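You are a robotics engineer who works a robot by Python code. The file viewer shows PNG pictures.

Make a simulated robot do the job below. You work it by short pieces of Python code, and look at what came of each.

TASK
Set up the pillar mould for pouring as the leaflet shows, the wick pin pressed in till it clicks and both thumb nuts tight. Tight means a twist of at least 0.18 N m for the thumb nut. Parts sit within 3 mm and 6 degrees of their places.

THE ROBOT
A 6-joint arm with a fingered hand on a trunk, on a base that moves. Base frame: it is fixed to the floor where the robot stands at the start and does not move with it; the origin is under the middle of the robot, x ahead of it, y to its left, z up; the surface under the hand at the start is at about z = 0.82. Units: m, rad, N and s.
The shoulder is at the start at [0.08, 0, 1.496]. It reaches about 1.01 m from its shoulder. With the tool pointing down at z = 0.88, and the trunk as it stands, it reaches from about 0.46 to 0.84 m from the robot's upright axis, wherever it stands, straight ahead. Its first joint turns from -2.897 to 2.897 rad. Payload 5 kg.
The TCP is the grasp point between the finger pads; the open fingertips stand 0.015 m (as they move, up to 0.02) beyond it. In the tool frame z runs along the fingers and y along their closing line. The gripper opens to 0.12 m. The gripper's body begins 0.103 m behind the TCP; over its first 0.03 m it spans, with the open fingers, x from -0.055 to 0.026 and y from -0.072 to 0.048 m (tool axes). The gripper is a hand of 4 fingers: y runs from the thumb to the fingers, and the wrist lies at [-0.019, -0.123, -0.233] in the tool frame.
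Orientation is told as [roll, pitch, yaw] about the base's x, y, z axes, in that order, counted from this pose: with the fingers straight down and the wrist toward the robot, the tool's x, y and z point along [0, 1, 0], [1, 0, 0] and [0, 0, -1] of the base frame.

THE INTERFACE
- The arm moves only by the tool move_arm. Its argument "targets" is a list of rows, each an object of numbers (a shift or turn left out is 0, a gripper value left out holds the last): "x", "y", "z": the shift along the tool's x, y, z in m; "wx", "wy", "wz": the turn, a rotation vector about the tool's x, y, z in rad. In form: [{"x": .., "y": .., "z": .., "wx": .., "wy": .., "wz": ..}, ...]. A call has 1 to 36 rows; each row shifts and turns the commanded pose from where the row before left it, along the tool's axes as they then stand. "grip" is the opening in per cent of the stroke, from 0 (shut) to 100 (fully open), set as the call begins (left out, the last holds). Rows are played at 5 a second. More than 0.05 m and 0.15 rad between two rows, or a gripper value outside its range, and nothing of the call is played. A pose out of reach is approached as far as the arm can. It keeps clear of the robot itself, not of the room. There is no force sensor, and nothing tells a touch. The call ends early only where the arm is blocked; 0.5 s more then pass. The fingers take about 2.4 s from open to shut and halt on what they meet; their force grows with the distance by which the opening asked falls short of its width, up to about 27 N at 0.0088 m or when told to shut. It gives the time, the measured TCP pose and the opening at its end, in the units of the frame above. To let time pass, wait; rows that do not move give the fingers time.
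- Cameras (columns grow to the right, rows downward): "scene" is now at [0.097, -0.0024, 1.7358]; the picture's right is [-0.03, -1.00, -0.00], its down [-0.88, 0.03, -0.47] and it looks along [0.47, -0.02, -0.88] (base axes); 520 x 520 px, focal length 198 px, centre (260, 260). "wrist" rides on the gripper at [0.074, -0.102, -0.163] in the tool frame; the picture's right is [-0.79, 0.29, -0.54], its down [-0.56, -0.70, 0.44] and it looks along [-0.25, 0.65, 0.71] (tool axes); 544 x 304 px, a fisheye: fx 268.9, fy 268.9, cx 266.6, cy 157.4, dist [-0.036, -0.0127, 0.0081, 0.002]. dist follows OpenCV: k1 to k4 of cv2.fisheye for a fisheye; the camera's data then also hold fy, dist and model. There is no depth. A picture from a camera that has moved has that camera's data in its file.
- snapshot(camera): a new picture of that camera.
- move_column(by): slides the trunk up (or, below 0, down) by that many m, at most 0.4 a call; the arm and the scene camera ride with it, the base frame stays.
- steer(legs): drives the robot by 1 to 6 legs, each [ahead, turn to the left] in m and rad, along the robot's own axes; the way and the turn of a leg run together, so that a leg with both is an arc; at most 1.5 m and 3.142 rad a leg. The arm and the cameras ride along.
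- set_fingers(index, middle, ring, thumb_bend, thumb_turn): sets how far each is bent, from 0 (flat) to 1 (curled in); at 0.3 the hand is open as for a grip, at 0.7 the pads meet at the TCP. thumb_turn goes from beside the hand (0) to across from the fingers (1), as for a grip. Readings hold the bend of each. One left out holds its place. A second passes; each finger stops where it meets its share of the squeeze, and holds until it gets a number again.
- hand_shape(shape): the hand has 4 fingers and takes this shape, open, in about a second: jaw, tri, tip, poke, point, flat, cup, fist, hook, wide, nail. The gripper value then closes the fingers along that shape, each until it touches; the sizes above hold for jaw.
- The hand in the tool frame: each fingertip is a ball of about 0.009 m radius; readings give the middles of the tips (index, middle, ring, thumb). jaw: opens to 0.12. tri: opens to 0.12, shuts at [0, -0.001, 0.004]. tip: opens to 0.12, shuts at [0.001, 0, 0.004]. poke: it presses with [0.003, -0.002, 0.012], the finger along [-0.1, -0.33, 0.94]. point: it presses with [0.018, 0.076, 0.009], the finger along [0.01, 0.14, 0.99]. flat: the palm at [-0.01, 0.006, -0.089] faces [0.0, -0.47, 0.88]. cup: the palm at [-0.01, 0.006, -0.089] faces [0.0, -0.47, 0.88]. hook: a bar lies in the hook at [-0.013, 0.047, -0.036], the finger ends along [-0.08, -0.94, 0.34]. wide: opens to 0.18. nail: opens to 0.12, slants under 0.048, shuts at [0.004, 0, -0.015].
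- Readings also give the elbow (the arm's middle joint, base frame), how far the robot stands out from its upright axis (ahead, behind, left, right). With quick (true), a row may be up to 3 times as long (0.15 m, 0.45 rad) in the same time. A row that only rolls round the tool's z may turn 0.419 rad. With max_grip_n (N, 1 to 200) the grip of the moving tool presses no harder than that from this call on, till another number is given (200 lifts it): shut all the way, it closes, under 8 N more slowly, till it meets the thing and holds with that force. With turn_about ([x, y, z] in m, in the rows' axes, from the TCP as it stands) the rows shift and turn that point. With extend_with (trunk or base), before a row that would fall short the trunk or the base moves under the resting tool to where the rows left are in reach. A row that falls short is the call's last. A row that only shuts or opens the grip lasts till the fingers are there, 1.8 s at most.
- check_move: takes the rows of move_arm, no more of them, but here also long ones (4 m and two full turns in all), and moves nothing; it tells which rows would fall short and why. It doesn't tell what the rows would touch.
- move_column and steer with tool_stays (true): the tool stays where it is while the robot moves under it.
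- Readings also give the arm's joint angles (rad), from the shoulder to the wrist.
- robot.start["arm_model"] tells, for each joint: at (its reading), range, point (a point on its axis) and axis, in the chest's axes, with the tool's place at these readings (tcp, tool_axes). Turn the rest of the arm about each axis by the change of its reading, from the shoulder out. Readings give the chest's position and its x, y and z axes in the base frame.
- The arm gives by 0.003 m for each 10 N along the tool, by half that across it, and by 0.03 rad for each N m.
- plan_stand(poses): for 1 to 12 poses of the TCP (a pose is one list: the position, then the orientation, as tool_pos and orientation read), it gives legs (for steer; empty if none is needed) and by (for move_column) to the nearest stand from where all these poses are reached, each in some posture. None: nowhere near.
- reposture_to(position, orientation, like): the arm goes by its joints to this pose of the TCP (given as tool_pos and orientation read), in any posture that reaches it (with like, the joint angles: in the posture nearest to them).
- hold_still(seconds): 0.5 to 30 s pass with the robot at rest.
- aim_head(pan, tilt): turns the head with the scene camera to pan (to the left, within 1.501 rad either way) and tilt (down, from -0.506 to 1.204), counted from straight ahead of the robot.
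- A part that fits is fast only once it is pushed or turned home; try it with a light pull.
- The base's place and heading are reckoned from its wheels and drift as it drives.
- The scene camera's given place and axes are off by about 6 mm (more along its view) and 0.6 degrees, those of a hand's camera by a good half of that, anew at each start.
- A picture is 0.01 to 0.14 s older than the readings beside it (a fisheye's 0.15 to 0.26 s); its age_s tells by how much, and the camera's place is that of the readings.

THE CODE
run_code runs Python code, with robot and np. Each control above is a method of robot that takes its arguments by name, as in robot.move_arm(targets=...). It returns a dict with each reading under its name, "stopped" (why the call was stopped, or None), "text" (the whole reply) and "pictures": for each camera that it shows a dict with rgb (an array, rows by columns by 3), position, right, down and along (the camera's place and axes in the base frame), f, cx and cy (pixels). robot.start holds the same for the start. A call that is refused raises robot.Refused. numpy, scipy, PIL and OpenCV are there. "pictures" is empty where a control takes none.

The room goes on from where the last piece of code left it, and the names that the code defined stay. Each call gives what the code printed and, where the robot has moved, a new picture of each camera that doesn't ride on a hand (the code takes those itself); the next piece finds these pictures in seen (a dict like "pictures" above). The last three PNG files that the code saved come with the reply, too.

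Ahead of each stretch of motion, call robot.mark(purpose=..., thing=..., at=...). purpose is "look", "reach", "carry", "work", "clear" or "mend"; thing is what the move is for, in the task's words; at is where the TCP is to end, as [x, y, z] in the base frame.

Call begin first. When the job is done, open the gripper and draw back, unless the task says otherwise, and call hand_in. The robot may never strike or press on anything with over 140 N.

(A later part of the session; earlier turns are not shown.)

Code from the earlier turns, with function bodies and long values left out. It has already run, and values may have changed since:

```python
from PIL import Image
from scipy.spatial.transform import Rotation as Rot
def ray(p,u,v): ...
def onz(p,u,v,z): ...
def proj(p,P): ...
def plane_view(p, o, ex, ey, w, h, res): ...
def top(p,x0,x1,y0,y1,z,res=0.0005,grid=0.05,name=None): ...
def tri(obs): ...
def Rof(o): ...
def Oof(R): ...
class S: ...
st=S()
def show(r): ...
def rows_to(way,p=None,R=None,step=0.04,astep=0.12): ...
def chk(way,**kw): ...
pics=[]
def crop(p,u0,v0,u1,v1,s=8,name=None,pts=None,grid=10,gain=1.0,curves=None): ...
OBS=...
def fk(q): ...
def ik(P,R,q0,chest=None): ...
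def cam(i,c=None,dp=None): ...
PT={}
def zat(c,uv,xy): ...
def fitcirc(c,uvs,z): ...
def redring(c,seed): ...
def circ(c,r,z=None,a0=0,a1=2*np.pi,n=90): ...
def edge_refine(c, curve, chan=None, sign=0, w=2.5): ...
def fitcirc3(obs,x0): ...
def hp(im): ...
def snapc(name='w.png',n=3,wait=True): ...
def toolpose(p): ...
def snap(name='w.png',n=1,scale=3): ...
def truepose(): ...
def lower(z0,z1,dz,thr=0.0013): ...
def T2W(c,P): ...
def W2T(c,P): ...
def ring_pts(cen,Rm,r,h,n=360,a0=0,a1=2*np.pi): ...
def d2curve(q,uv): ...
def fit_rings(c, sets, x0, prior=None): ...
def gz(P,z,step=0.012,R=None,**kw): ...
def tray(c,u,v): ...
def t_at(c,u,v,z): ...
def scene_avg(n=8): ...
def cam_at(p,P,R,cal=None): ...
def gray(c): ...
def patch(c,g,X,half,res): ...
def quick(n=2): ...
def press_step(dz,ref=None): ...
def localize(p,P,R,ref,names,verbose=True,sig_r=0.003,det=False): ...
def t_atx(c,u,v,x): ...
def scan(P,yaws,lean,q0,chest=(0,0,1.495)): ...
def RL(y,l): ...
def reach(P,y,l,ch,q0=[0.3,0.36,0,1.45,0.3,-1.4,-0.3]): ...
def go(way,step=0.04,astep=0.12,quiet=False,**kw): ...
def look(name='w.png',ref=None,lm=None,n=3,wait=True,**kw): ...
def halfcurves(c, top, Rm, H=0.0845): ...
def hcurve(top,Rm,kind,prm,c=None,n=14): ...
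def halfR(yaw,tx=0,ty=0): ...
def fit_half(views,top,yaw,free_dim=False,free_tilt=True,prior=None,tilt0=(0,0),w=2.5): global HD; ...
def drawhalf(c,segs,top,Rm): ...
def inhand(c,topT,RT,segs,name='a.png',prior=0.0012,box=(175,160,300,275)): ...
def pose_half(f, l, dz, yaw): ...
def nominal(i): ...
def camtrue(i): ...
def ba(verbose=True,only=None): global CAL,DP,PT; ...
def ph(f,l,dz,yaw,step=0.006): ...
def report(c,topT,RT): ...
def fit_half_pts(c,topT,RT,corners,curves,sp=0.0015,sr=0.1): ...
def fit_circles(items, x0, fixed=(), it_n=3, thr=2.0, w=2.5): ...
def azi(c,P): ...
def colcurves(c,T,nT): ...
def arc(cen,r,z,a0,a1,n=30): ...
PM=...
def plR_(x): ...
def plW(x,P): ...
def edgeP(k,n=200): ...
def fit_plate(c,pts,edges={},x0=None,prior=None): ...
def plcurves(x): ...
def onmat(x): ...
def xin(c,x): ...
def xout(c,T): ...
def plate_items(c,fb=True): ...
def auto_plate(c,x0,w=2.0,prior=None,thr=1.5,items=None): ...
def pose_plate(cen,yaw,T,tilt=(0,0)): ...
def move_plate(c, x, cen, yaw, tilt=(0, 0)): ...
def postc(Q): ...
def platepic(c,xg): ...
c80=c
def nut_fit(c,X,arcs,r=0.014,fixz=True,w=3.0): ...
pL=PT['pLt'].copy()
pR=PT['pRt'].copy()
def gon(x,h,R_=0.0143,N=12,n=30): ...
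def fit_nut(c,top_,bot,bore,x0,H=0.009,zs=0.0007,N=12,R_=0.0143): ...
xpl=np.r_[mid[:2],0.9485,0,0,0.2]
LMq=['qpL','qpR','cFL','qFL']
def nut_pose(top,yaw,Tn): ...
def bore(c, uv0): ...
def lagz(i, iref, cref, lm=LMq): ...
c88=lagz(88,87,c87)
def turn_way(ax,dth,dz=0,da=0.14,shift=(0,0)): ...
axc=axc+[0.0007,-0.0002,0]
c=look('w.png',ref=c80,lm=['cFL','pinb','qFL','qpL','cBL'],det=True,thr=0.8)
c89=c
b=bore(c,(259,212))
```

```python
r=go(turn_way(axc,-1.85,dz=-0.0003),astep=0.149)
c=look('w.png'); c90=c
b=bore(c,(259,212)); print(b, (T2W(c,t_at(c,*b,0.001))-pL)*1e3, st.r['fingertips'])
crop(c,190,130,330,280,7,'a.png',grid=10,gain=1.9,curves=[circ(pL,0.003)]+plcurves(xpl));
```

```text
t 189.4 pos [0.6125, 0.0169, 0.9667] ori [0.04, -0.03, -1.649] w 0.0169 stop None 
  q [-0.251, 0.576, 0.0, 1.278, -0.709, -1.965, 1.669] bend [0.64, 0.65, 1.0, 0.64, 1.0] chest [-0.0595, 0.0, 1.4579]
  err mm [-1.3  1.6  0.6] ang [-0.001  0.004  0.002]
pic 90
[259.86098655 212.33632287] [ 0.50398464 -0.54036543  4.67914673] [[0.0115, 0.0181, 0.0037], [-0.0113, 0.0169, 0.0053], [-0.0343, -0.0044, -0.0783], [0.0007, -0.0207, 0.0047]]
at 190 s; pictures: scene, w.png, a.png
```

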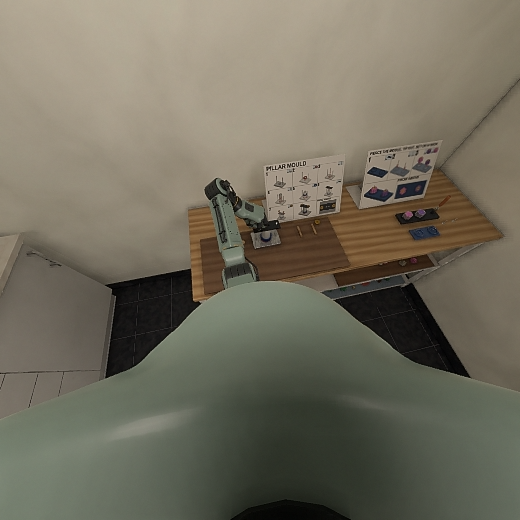

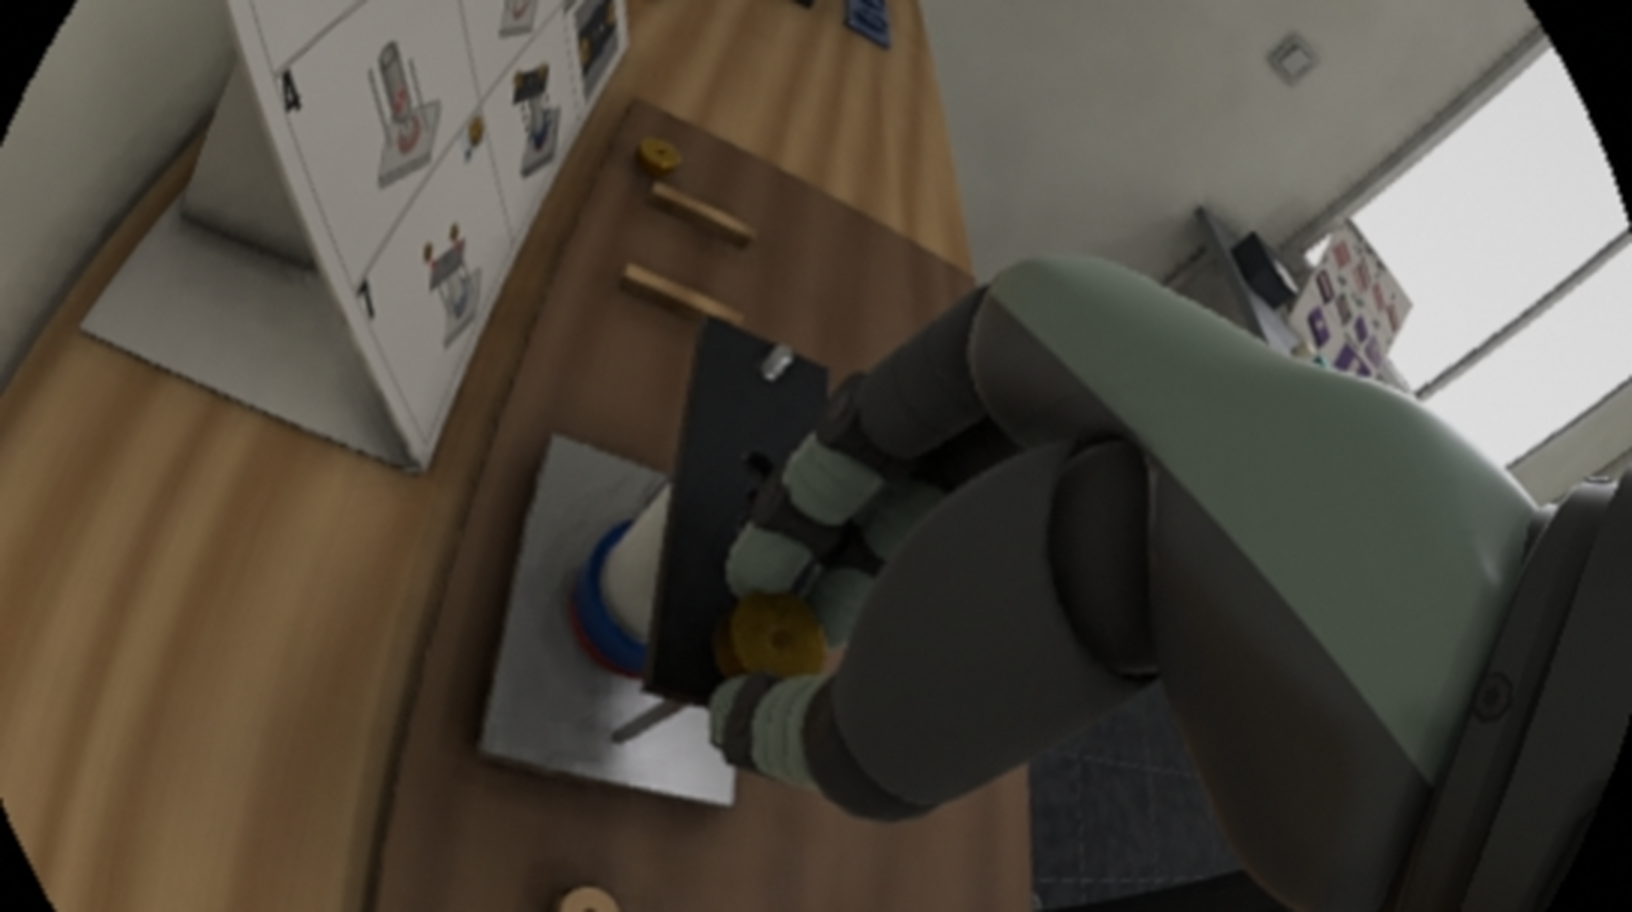

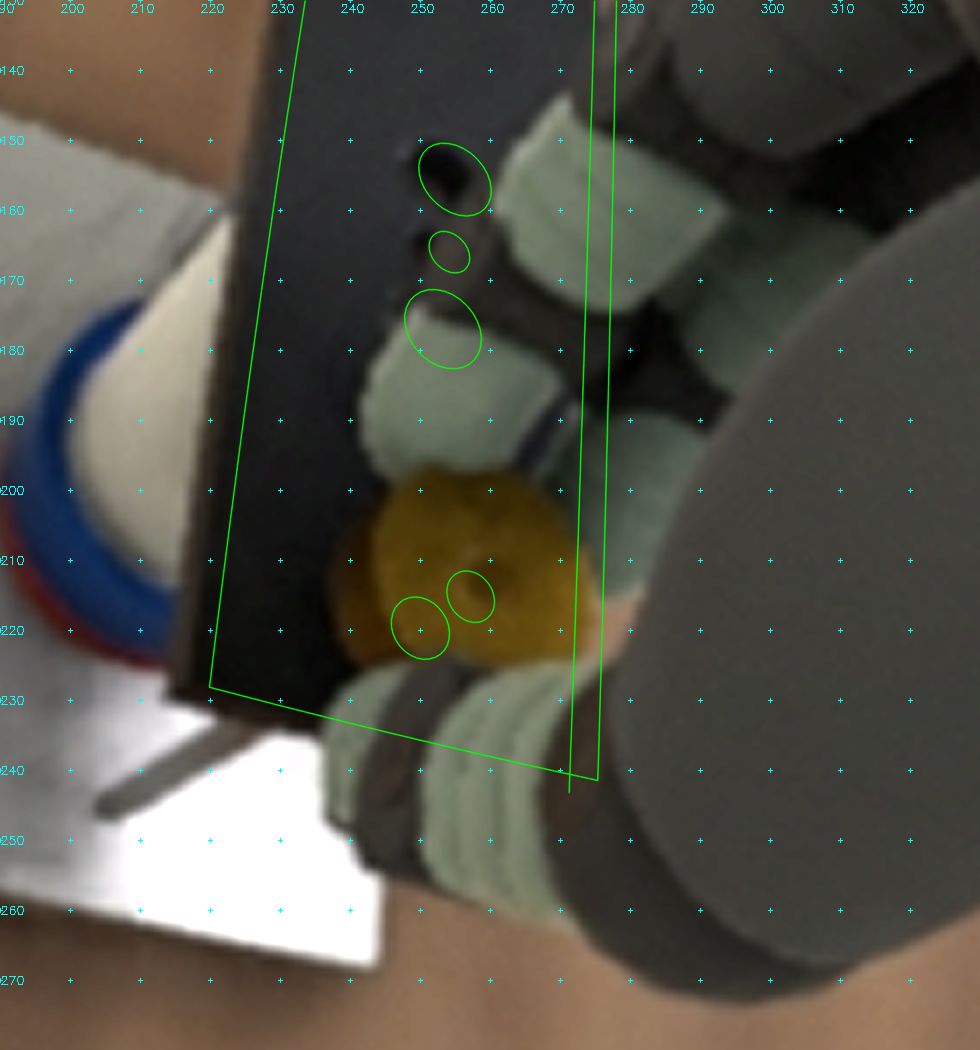

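```python
crop(c90,130,100,290,290,6,'a.png',grid=10,gain=1.6,pts=[PT[k] for k in ['cBL','cBR','cFL','pRt','leafL','pLb']]+[plW(xpl,PM['BR'])]);
crop(c90,195,35,265,115,10,'b.png',grid=10,gain=1.9,pts=[PT[k] for k in ['nutR','rAb','rBb','rBf']]);
```

```text
at 190 s; pictures: a.png, b.png
```

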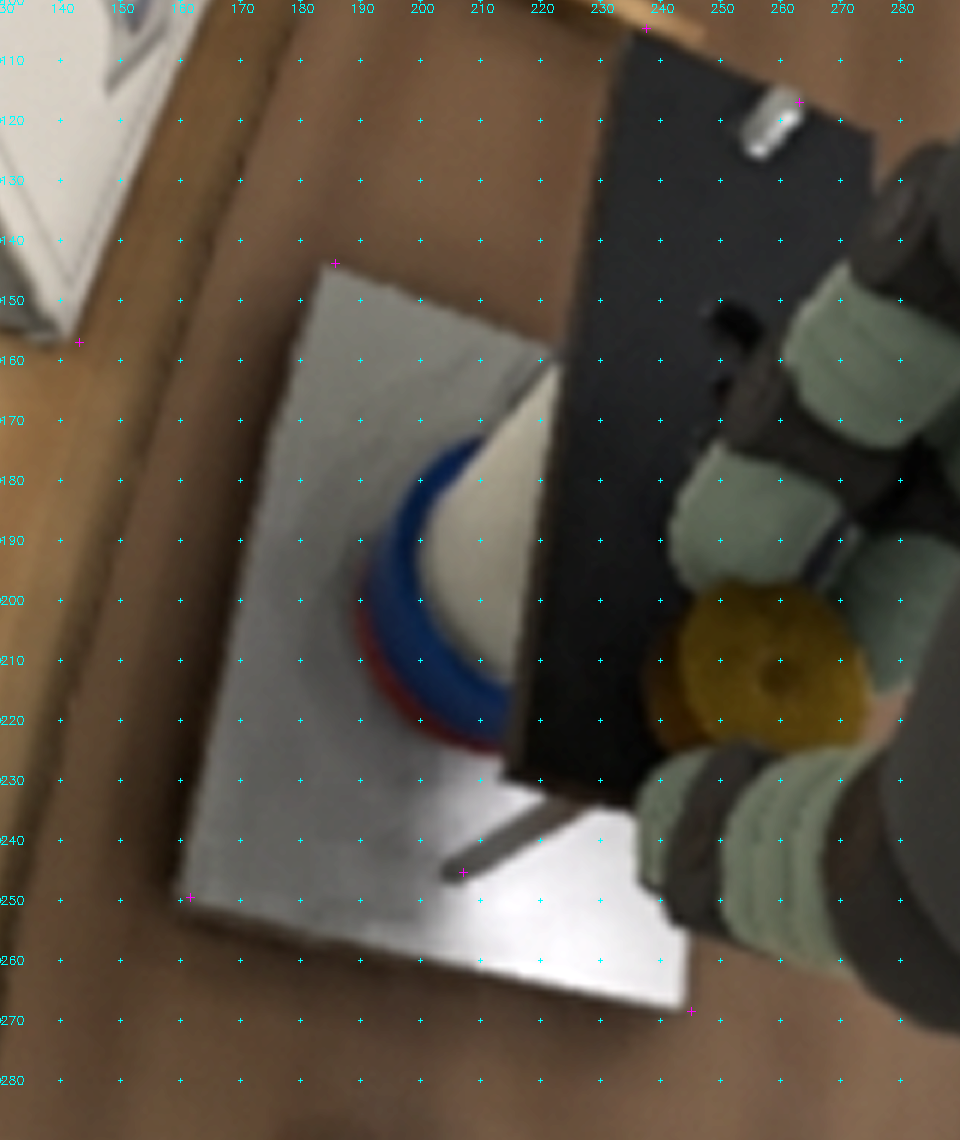

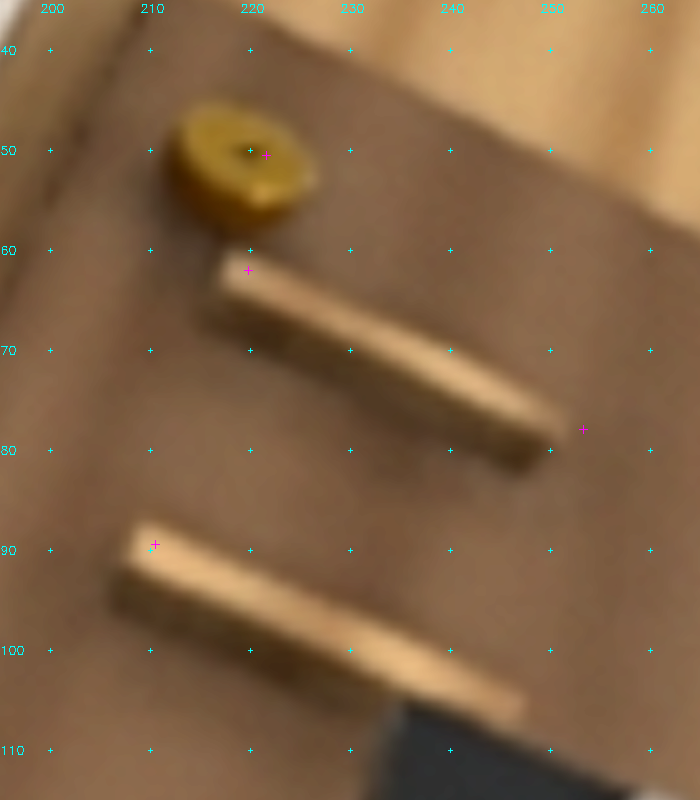

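```python
for k,uv in dict(cBL=(159.7,250.2),cBR=(183.9,143.8),cFL=(243.9,268.0),pRt=(261.0,116.5),leafL=(141.5,157.0),nutR=(219.8,50.3),rAb=(208.5,89.2),rBb=(217.8,61.7),rBf=(251.3,77.8)).items(): OBS[k][90]=uv
for k,uv in dict(cBL=(209.0,202.5),pRt=(346.8,265.0)).items(): OBS[k][89]=uv
OBS['cFL'][89]=tuple(proj(c89,PT['cFL'])); OBS['pinb'][89]=tuple(proj(c89,PT['pinb']))
ba(only=90)
c90=camtrue(90); print(c90['tool_pos']-st.p, (T2W(c90,t_at(c90,259.7,212.7,0.001))-PT['pLt'])*1e3)
pL=PT['pLt'].copy(); pR=PT['pRt'].copy(); print(pL,pR)
def rayz(c,uv,Q):
    o,d=c['position'],ray(c,*uv); d=np.ravel(d); t=((Q-o)[:2]@d[:2])/(d[:2]@d[:2]); X=o+t*d; return X[2],np.linalg.norm((X-Q)[:2])
print(rayz(c90,(259.7,212.7),pL),rayz(camtrue(89),(258.7,212.5),pL),rayz(c88,(258.8,211.9),pL))
```

```text
CAL [ 2.11 -1.45  3.9  -5.01  4.66 -5.53] cost 62.2
cBL [0.6593 0.0416 0.847 ] {90: [0.2, -0.5]}
cBR [ 0.687  -0.0958  0.8472] {90: [-0.0, -0.1]}
pRt [ 0.6344 -0.0876  0.9599] {90: [-0.0, 0.1]}
leafL [ 0.7279 -0.0595  0.8257] {90: [-0.1, 0.1]}
cFL [0.5615 0.0216 0.8466] {90: [-0.1, 0.4]}
nutR [ 0.7223 -0.324   0.8481] {90: [-0.0, -0.0]}
rAb [ 0.6976 -0.2144  0.8446] {90: [0.1, 0.0]}
rBb [ 0.7119 -0.2927  0.8448] {90: [0.1, 0.1]}
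rBf [ 0.6431 -0.3061  0.8442] {90: [0.1, -0.1]}
true-cmd mm [-1.38 -0.36  0.32] [-1.6  0.6 -4. ]
[-0.00137549 -0.00035726  0.00032496] [-1.03776386 -0.62634853  5.15553526]
[0.61356827 0.01423085 0.96031939] [ 0.63443003 -0.08762083  0.95987342]
(np.float64(0.9669735129902275), np.float64(0.0004646137322871351)) (np.float64(0.9661962146284169), np.float64(0.00043594255592207176)) (np.float64(0.9673694614791712), np.float64(0.00019875518936167806))
at 190 s; pictures: none, as the robot has not moved
```

```python
def roll_rows(dyaw,da,dz=0.0):
    n=int(np.ceil(abs(dyaw)/da-1e-9)); rows=[]
    for i in range(n):
        w=dict(wz=float(-dyaw/n))
        if dz: w['z']=float(-dz/n)
        rows.append(w)
    return rows
def play(rows,**kw):
    p,R=st.p.copy(),st.R.copy()
    for w in rows:
        p=p+R@np.array([w.get(k,0) for k in 'xyz']); R=R@Rot.from_rotvec([w.get(k,0) for k in ('wx','wy','wz')]).as_matrix()
    t=robot.check_move(targets=rows)['text']
    if not t.startswith('every row'): raise RuntimeError(t)
    r=robot.move_arm(targets=rows,**kw); st.r=r
    if r['stopped'] or 'out of reach' in r['text']: print(r['text']); raise RuntimeError('stopped')
    st.p,st.R=p,R
    print('t',r['t'],'err mm',np.round((np.array(r['tool_pos'])-p)*1e3,1),'ori',r['orientation'],'cmd yaw %.3f'%Oof(R)[2],'w',r['width']); return r
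AX=np.r_[pL[:2]+[0.001,0.0004],0.9665]
rows1,p_,R_=rows_to([(AX,Rof([0,0,-1.55]))],astep=0.149)
r=play([{}]+rows1+roll_rows(3.4,0.31),grip=33,max_grip_n=200)
c=look('w.png',ref=c88,lm=LMq,det=True,thr=0.75,sig_p=[0.001,0.001,0.0005]); c91=c
b=bore(c,(258,213)); print(b,rayz(c,b,pL),st.r['fingertips'])
crop(c,190,170,310,280,8,'a.png',grid=10,gain=1.9,curves=[circ(pL,0.003,0.9665),circ(pL,0.014,0.9665)]+plcurves(xpl));
```

```text
t 194.1 err mm [-1.3  2.1 -0.3] ori [0.007, -0.001, 1.853] cmd yaw 1.850 w 0.0417
pic 91
  loc n=3 dP mm [-0.21  0.65  0.61] dR [-1.6 -0.7  2.4] rms px 0.33 ['qpL', 'cFL', 'qFL']
[258.28841793 213.37397523] (np.float64(0.9671460142688049), np.float64(0.0005340424350868258)) [[0.0105, 0.0291, 0.0045], [-0.0127, 0.0283, 0.0038], [-0.0334, -0.0075, -0.0652], [0.0004, -0.0306, 0.0026]]
at 195 s; pictures: scene, w.png, a.png
```

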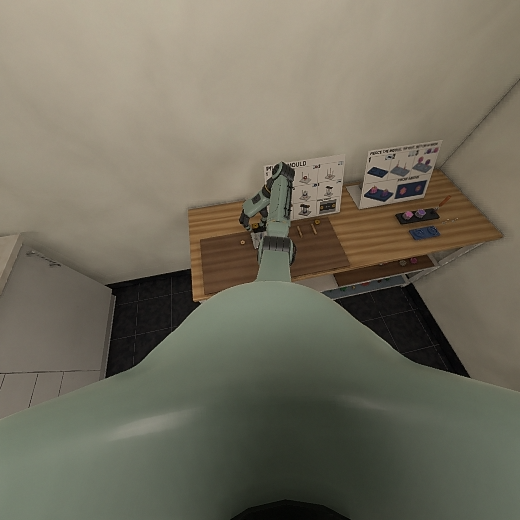

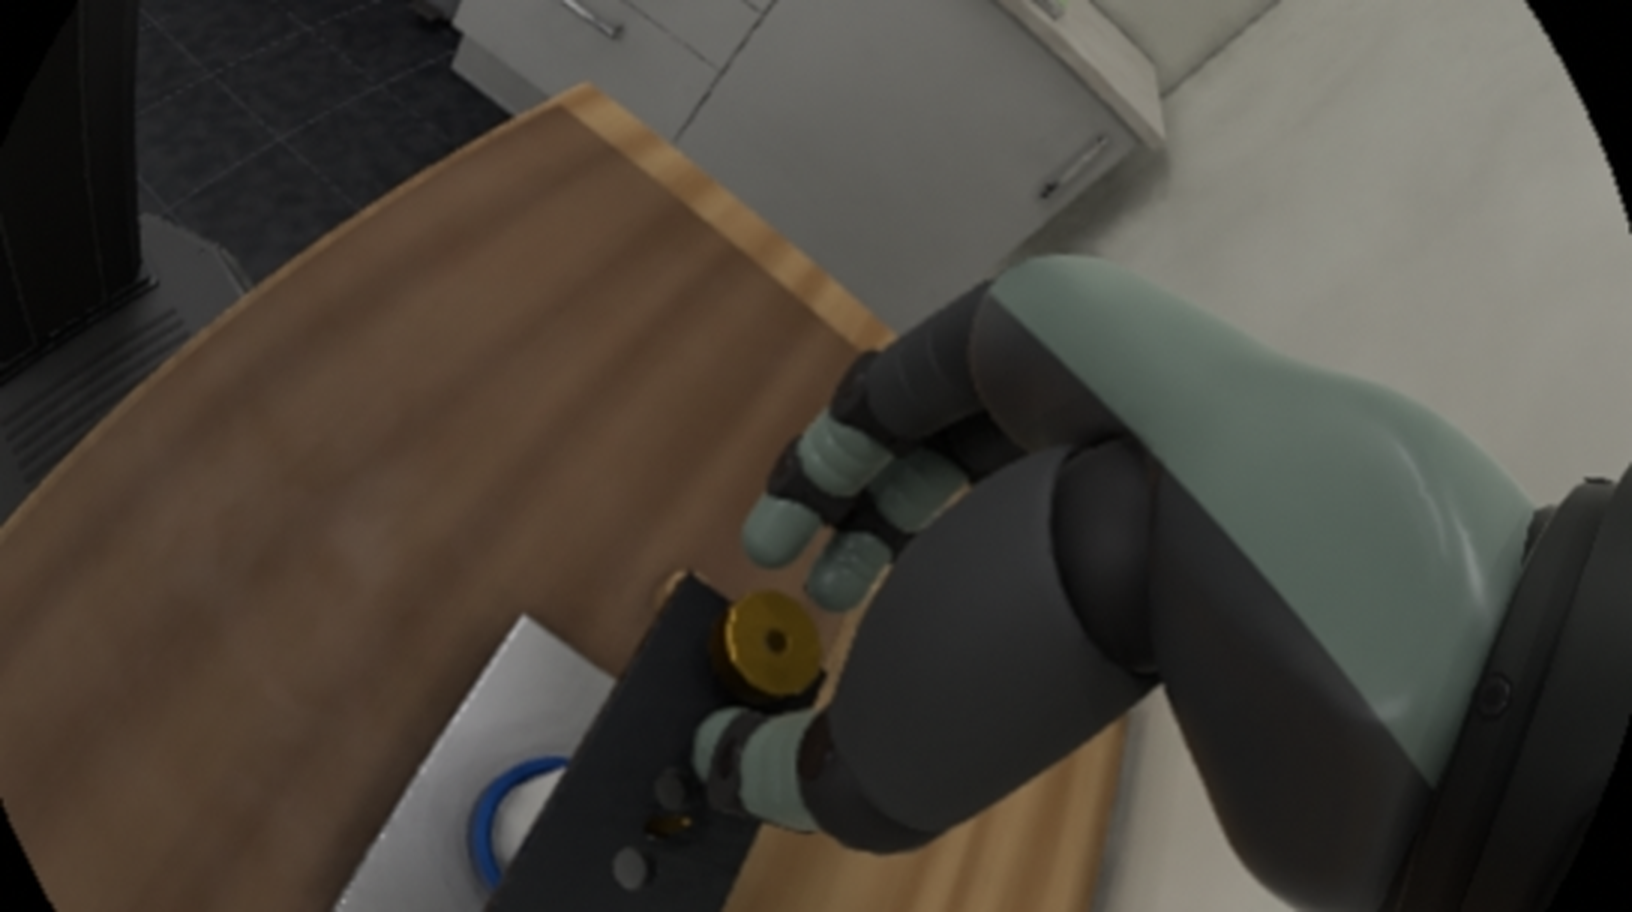

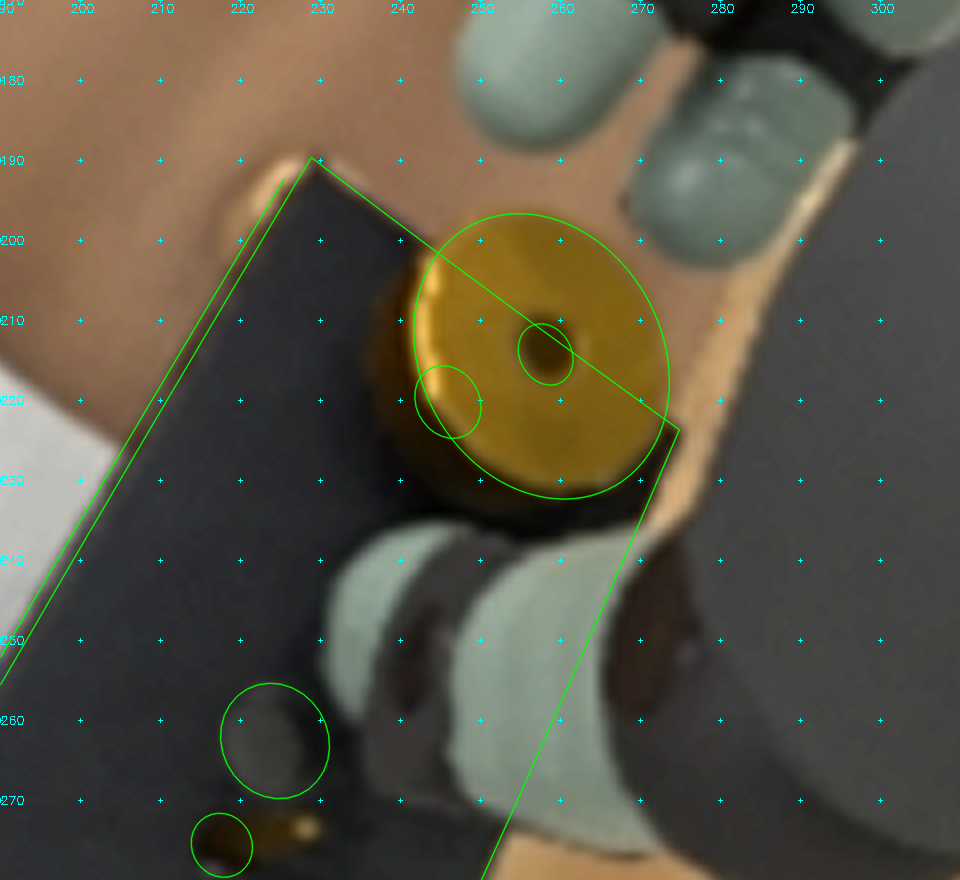

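```python
def stroke(dy,force=10,push=0.0012,dz=-0.0005,da=0.2):
    return play([{},dict(z=push)]+roll_rows(-dy,da,dz=dz),grip=0,max_grip_n=force)
def rewind(dy,push=0.0012,da=0.31):
    return play([{},dict(z=-push)]+roll_rows(dy,da),grip=33,max_grip_n=200)
r=stroke(3.45); c=look('w.png',wait=False); print(st.r['fingertips'])
r=rewind(3.45)
c=look('w.png',ref=c91,lm=LMq,det=True,thr=0.75,sig_p=[0.001,0.001,0.0005]); c93=c
b=bore(c,(258,213)); print(b,rayz(c,b,pL),st.r['fingertips'])
crop(c,190,170,310,280,8,'a.png',grid=10,gain=1.9,curves=[circ(pL,0.003,0.9665),circ(pL,0.014,0.9665)]+plcurves(xpl));
```

```text
t 200.0 err mm [-1.8  0.7 -0.3] ori [0.001, 0.0, -1.605] cmd yaw -1.600 w 0.0206
pic 92
[[0.0105, 0.0167, 0.0043], [-0.0116, 0.0163, 0.0049], [-0.0333, -0.0053, -0.0769], [0.001, -0.0211, 0.0033]]
t 204.4 err mm [-0.8  2.7  0.9] ori [0.002, -0.003, 1.854] cmd yaw 1.850 w 0.04
pic 93
  loc n=3 dP mm [0.17 0.71 0.28] dR [-0.  -0.3  1.6] rms px 0.16 ['qpL', 'cFL', 'qFL']
[257.90168633 213.25608212] (np.float64(0.9662123647252637), np.float64(0.00040522925312583036)) [[0.0104, 0.0286, 0.0059], [-0.011, 0.0294, 0.0049], [-0.0325, -0.0078, -0.065], [0.0002, -0.0304, 0.0025]]
at 205 s; pictures: scene, w.png, a.png
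```

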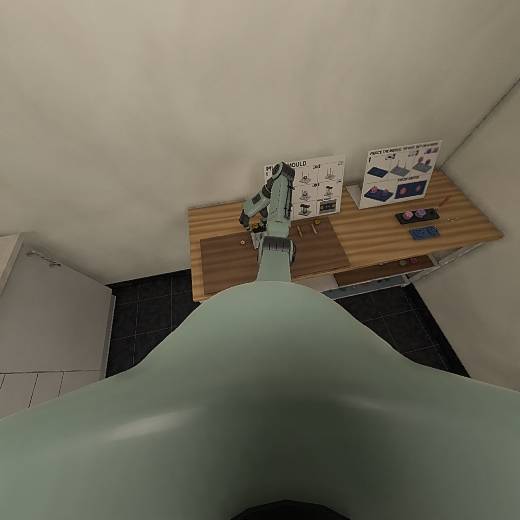

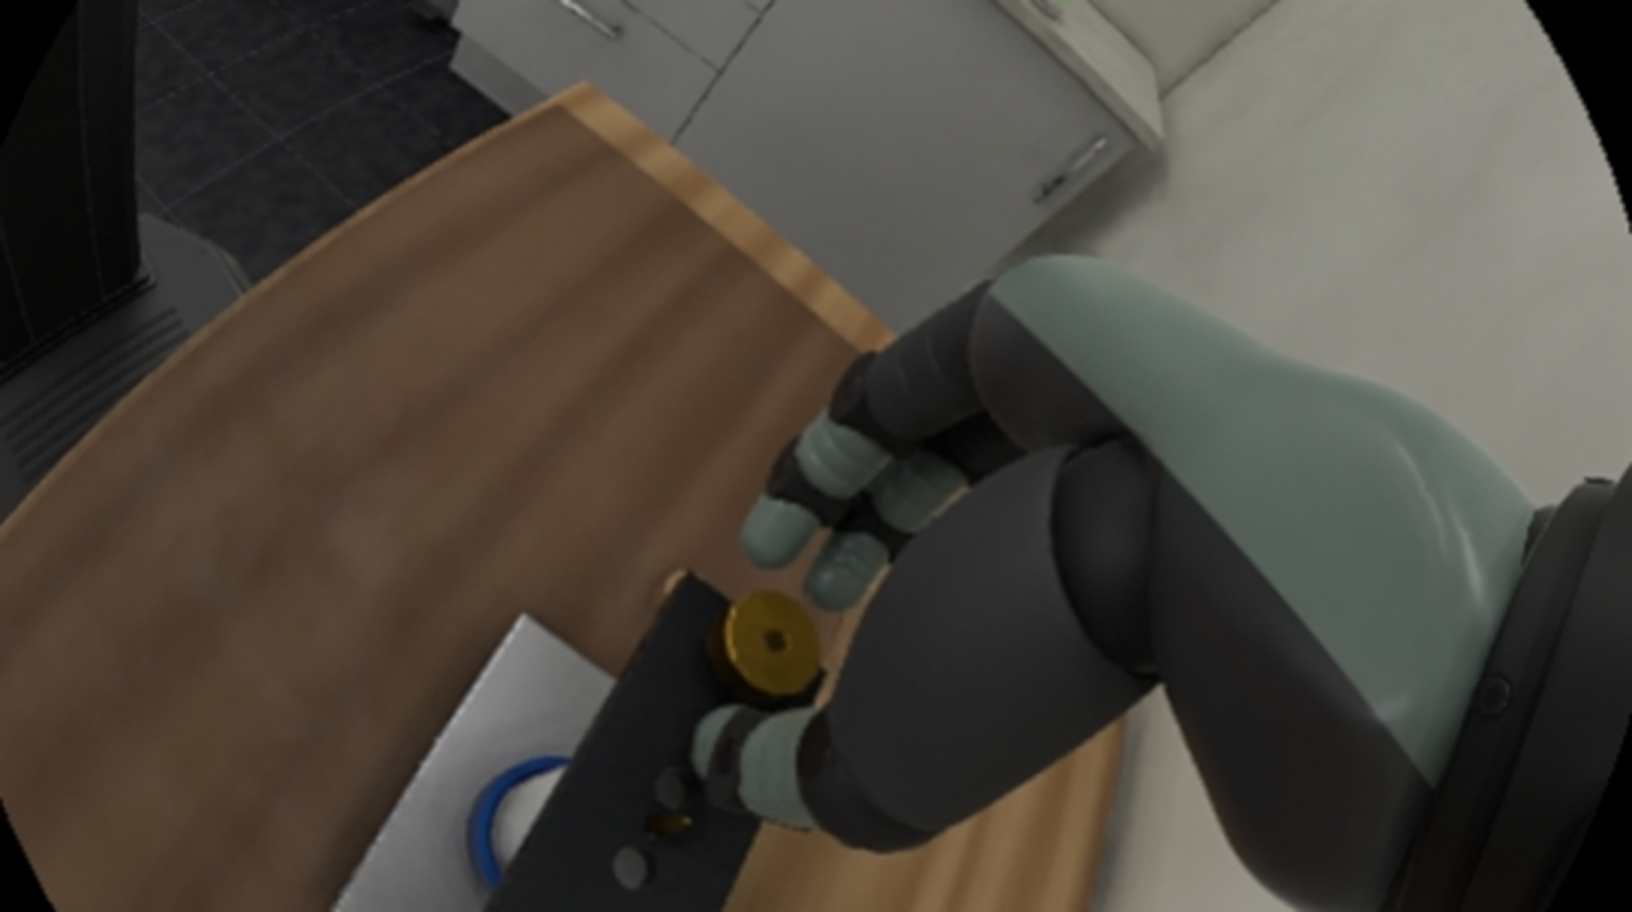

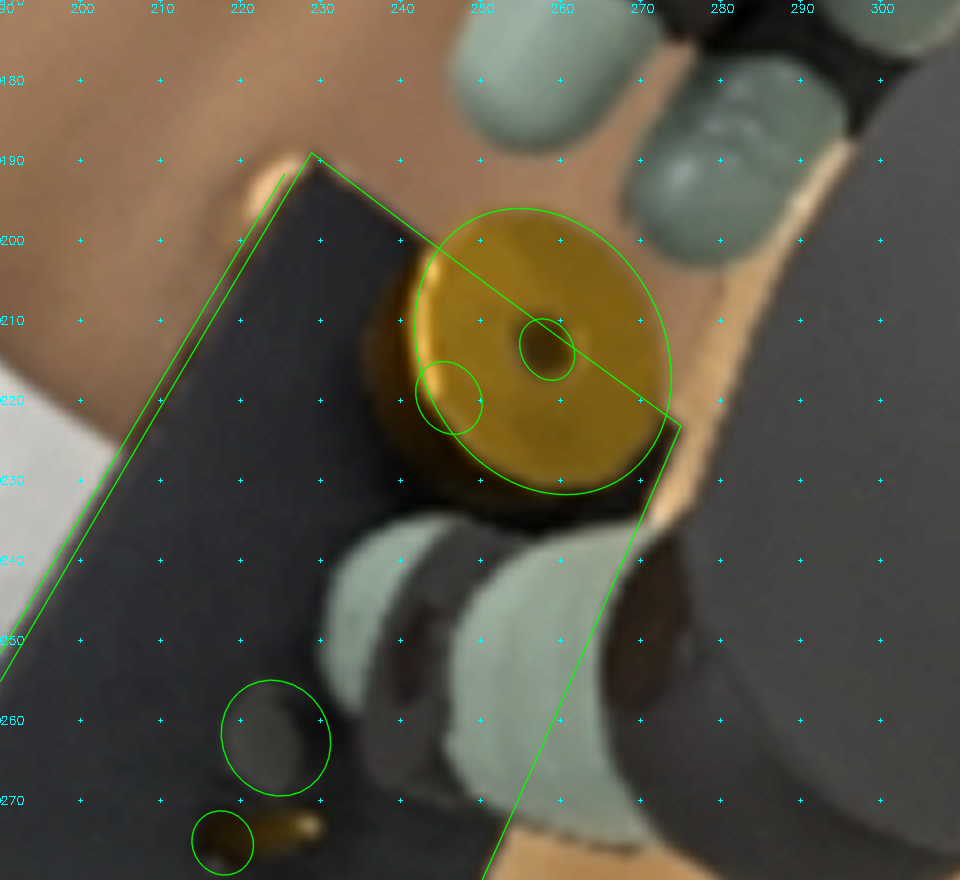

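```python
def nutz(ref,Q,lm):
    c=look('w.png',ref=ref,lm=lm,det=True,thr=0.75,sig_p=[0.001,0.001,0.0005])
    x=nut_fit(c,np.r_[Q[:2],st.p[2]],[(Oof(st.R)[2]-2.0,Oof(st.R)[2]+3.5)])
    uv=proj(c,x[:3]); print('  nut',np.round(uv,2),'z %.4f off %.4f'%rayz(c,uv,Q)); return c
for cc in (c91,c93):
    x=nut_fit(cc,np.r_[pL[:2],0.9665],[(1.85-2.0,1.85+3.5)]); print(rayz(cc,proj(cc,x[:3]),pL))
for k in range(2):
    r=stroke(3.45,push=0.0008,dz=-0.0008); print(st.r['fingertips'])
    r=rewind(3.45,push=0.0008)
    c=nutz(c91,pL,LMq)
print(st.p)
crop(c,190,170,310,280,8,'a.png',grid=10,gain=1.9,curves=[circ(pL,0.003,0.9645),circ(pL,0.014,0.9645)]+plcurves(xpl));
```

```text
[0.6129 0.0144 0.9665 0.0139] rms 0.34 51
(np.float64(0.9664444625913087), np.float64(0.0006665564892375054))
[0.6129 0.0138 0.9665 0.0137] rms 0.45 51
(np.float64(0.9655825920105626), np.float64(0.0004747405606225451))
t 210.3 err mm [-2.5 -0.4  1.6] ori [0.003, -0.004, -1.604] cmd yaw -1.600 w 0.0188
[[0.0118, 0.016, 0.0045], [-0.0113, 0.0174, 0.0043], [-0.0324, -0.0046, -0.078], [-0.0007, -0.0219, 0.0028]]
t 214.6 err mm [-0.4  0.8 -0.1] ori [0.0, -0.001, 1.854] cmd yaw 1.850 w 0.0401
pic 94
  loc n=3 dP mm [-0.09  0.63  0.25] dR [-0.3  0.   1.9] rms px 0.17 ['qpL', 'cFL', 'qFL']
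[0.613  0.0141 0.9652 0.0138] rms 0.43 52
  nut [257.73 213.54] z 0.9648 off 0.0005
t 220.4 err mm [-1.1  0.5  3.4] ori [0.0, -0.008, -1.602] cmd yaw -1.600 w 0.0165
[[0.011, 0.0158, 0.0053], [-0.0105, 0.0173, 0.0044], [-0.0333, -0.0043, -0.0776], [-0.0002, -0.0209, 0.004]]
t 224.8 err mm [-0.5  0.4  1.6] ori [0.008, -0.009, 1.85] cmd yaw 1.850 w 0.0396
pic 95
  loc n=3 dP mm [-0.82  1.52  0.58] dR [0.9 4.6 2.8] rms px 0.32 ['qpL', 'cFL', 'qFL']
[0.613  0.0144 0.9644 0.0136] rms 0.40 52
  nut [257.73 214.91] z 0.9643 off 0.0006
[0.61456827 0.01463085 0.9644    ]
at 225 s; pictures: scene, w.png, a.png
```

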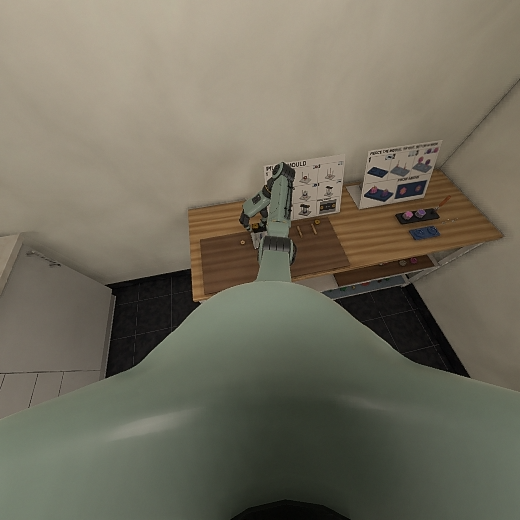

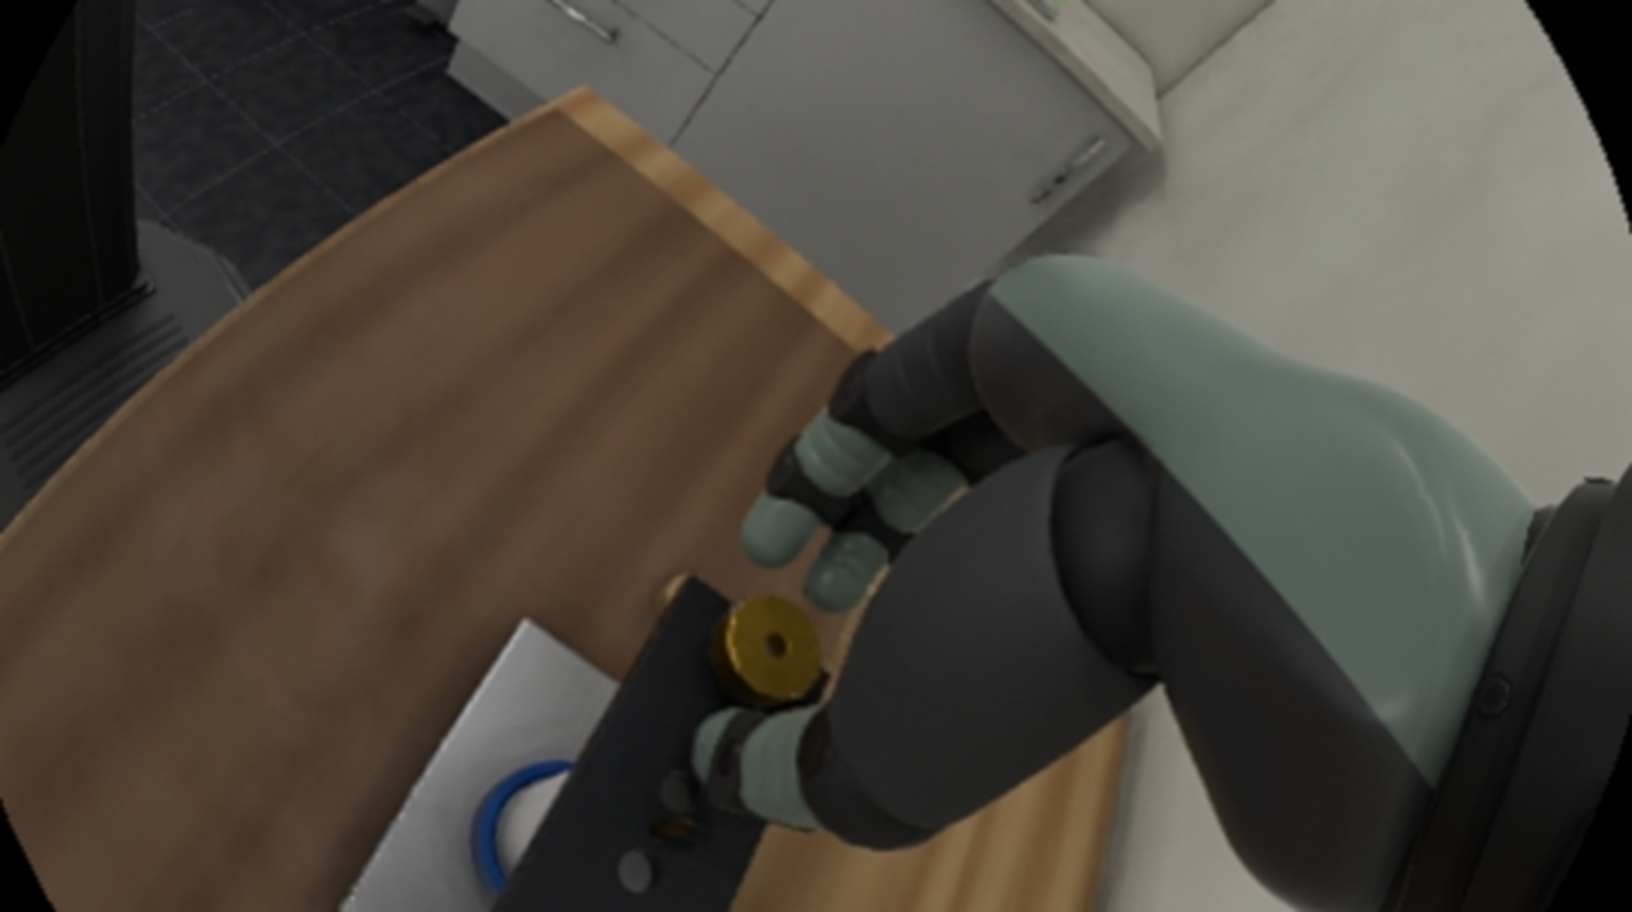

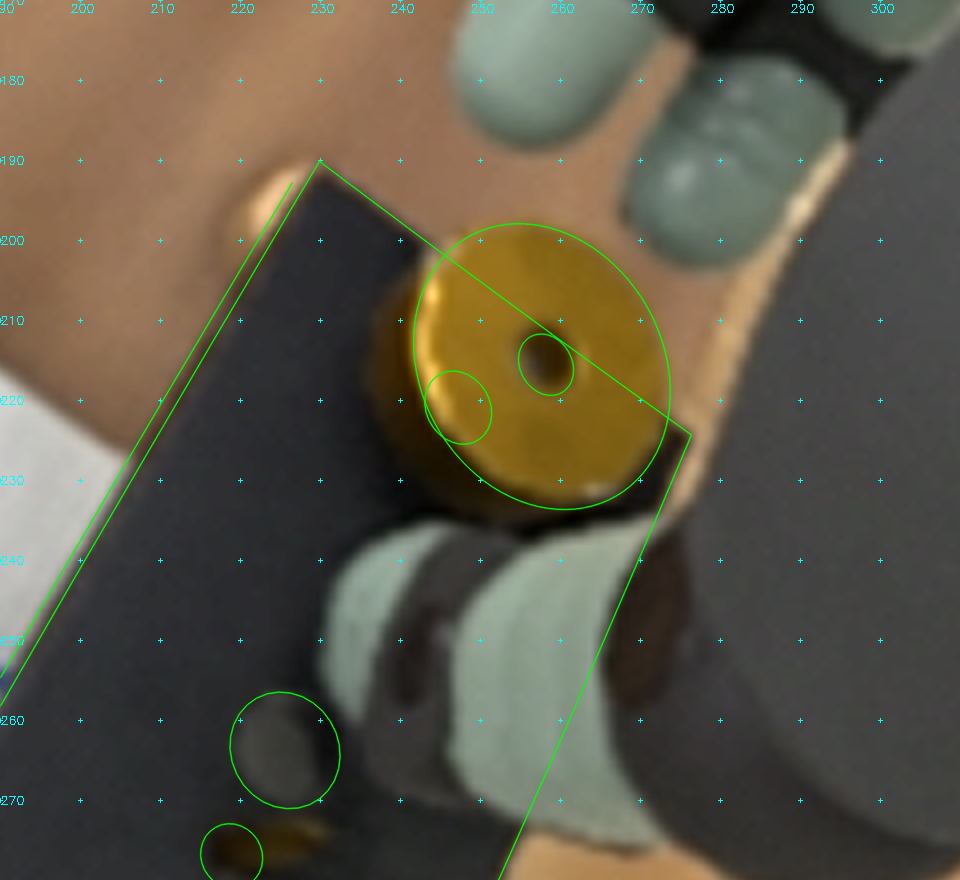

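```python
r=play([dict(z=-0.0014)],grip=33)
r=play([{}]+roll_rows(-3.45,0.2),grip=0,max_grip_n=10); print(st.r['fingertips'])
c=look('w.png'); c96=c
c92=cam_at(pics[92],*pics[92]['cmd'])
a=crop(c92,225,165,305,265,7,None,grid=10,gain=2.2); b=crop(c96,225,165,305,265,7,None,grid=10,gain=2.2)
Image.fromarray(np.hstack([a,b])).save('a.png')
```

```text
t 225.6 err mm [-1.5  1.8  2.8] ori [0.01, -0.008, 1.847] cmd yaw 1.850 w 0.0396
t 230.7 err mm [-1.3 -0.1  2.3] ori [0.005, -0.006, -1.605] cmd yaw -1.600 w 0.019
[[0.0109, 0.0165, 0.0042], [-0.0115, 0.0163, 0.0051], [-0.0335, -0.0049, -0.0775], [-0.0006, -0.0222, 0.003]]
pic 96
at 231 s; pictures: scene, w.png, a.png
```

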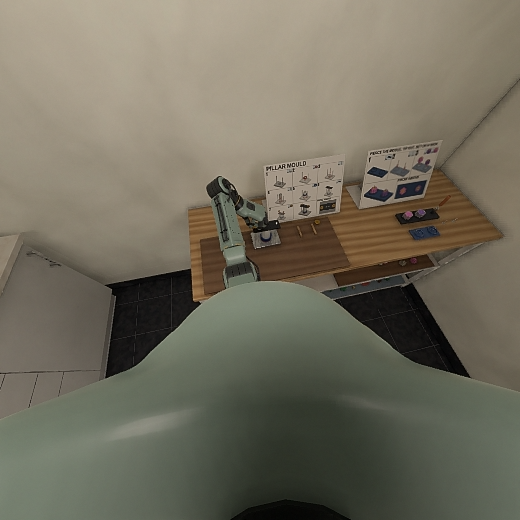

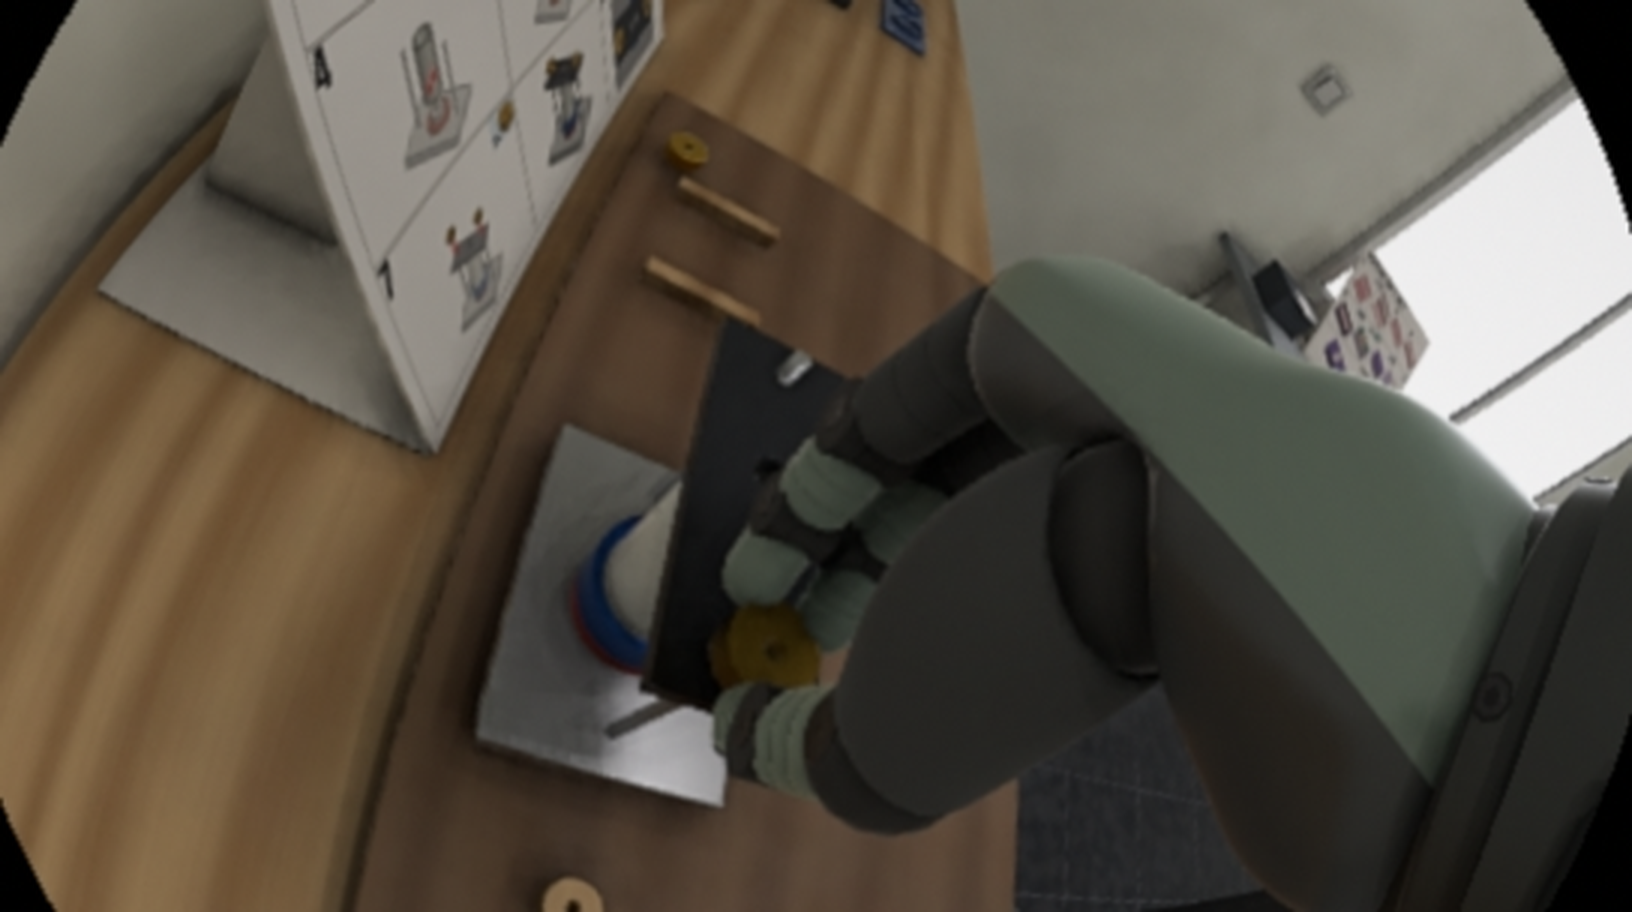

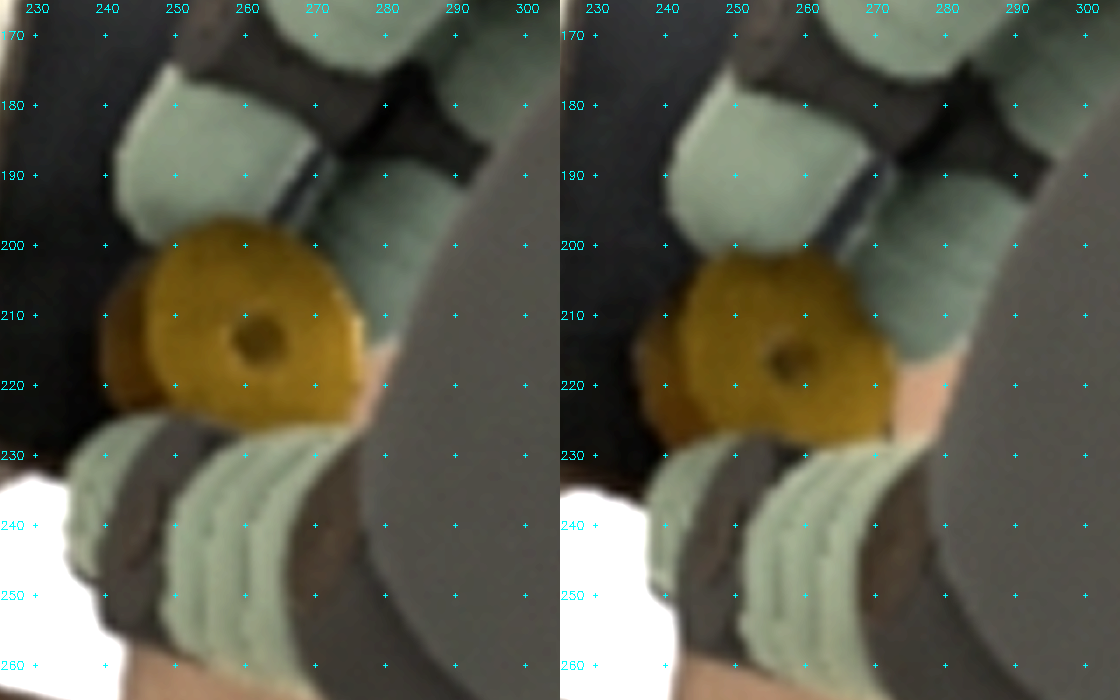

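```python
print(st.r['text'])
LMm=['cBL','cBR','cFL','leafL','nutR','rAb','rBb','rBf']
c92=localize(pics[92],*pics[92]['cmd'],c90,LMm,det=True,thr=0.8)
c96=localize(pics[96],*pics[96]['cmd'],c90,LMm,det=True,thr=0.8)
print(rayz(c92,(262,213.4),pL),rayz(c96,(257.8,216.3),pL))
a=crop(c92,200,95,290,250,6,None,grid=10,gain=2.2,curves=plcurves(xpl)); b=crop(c96,200,95,290,250,6,None,grid=10,gain=2.2,curves=plcurves(xpl))
Image.fromarray(np.hstack([a,b])).save('a.png')
```

```text
t: 231.2
tool_pos: [0.6133, 0.0145, 0.9682]
orientation: [0.003, -0.006, -1.605]
width: 0.0183
shape: tri
bend: [0.65, 0.65, 1.0, 0.62, 1.0]
fingertips: [[0.0109, 0.0165, 0.0042], [-0.0115, 0.0163, 0.0051], [-0.0335, -0.0049, -0.0775], [-0.0006, -0.0222, 0.003]]
joint angles: [-0.237, 0.583, 0.0, 1.281, -0.688, -1.963, 1.604]
elbow: [0.2714, 0.0604, 1.1392]
trunk travel left (down, up): [-0.735, 0.105]
robot x, y, heading: [-0.0591, -0.0007, 0.004]
stands out: [0.767, 0.296, 0.338, 0.338]
chest position: [-0.0587, 0.0008, 1.4568]
chest axes: [[1.0, 0.0009, 0.0004], [-0.0009, 1.0, 0.0001], [-0.0004, -0.0001, 1.0]]
head pan, tilt: [-0.033, 1.084]
  loc n=8 dP mm [-0.25 -0.09 -0.26] dR [-1.7 -1.9 -3.9] rms px 0.23 ['cBL', 'cBR', 'cFL', 'leafL', 'nutR', 'rAb', 'rBb', 'rBf']
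  loc n=4 dP mm [ 0.07 -1.74  2.34] dR [-2.7 -2.1 -6.7] rms px 0.28 ['cBL', 'cBR', 'cFL', 'leafL']
(np.float64(0.9660271137792042), np.float64(2.410569315496098e-05)) (np.float64(0.9646989488544517), np.float64(0.0008018280706533885))
at 231 s; pictures: a.png
```

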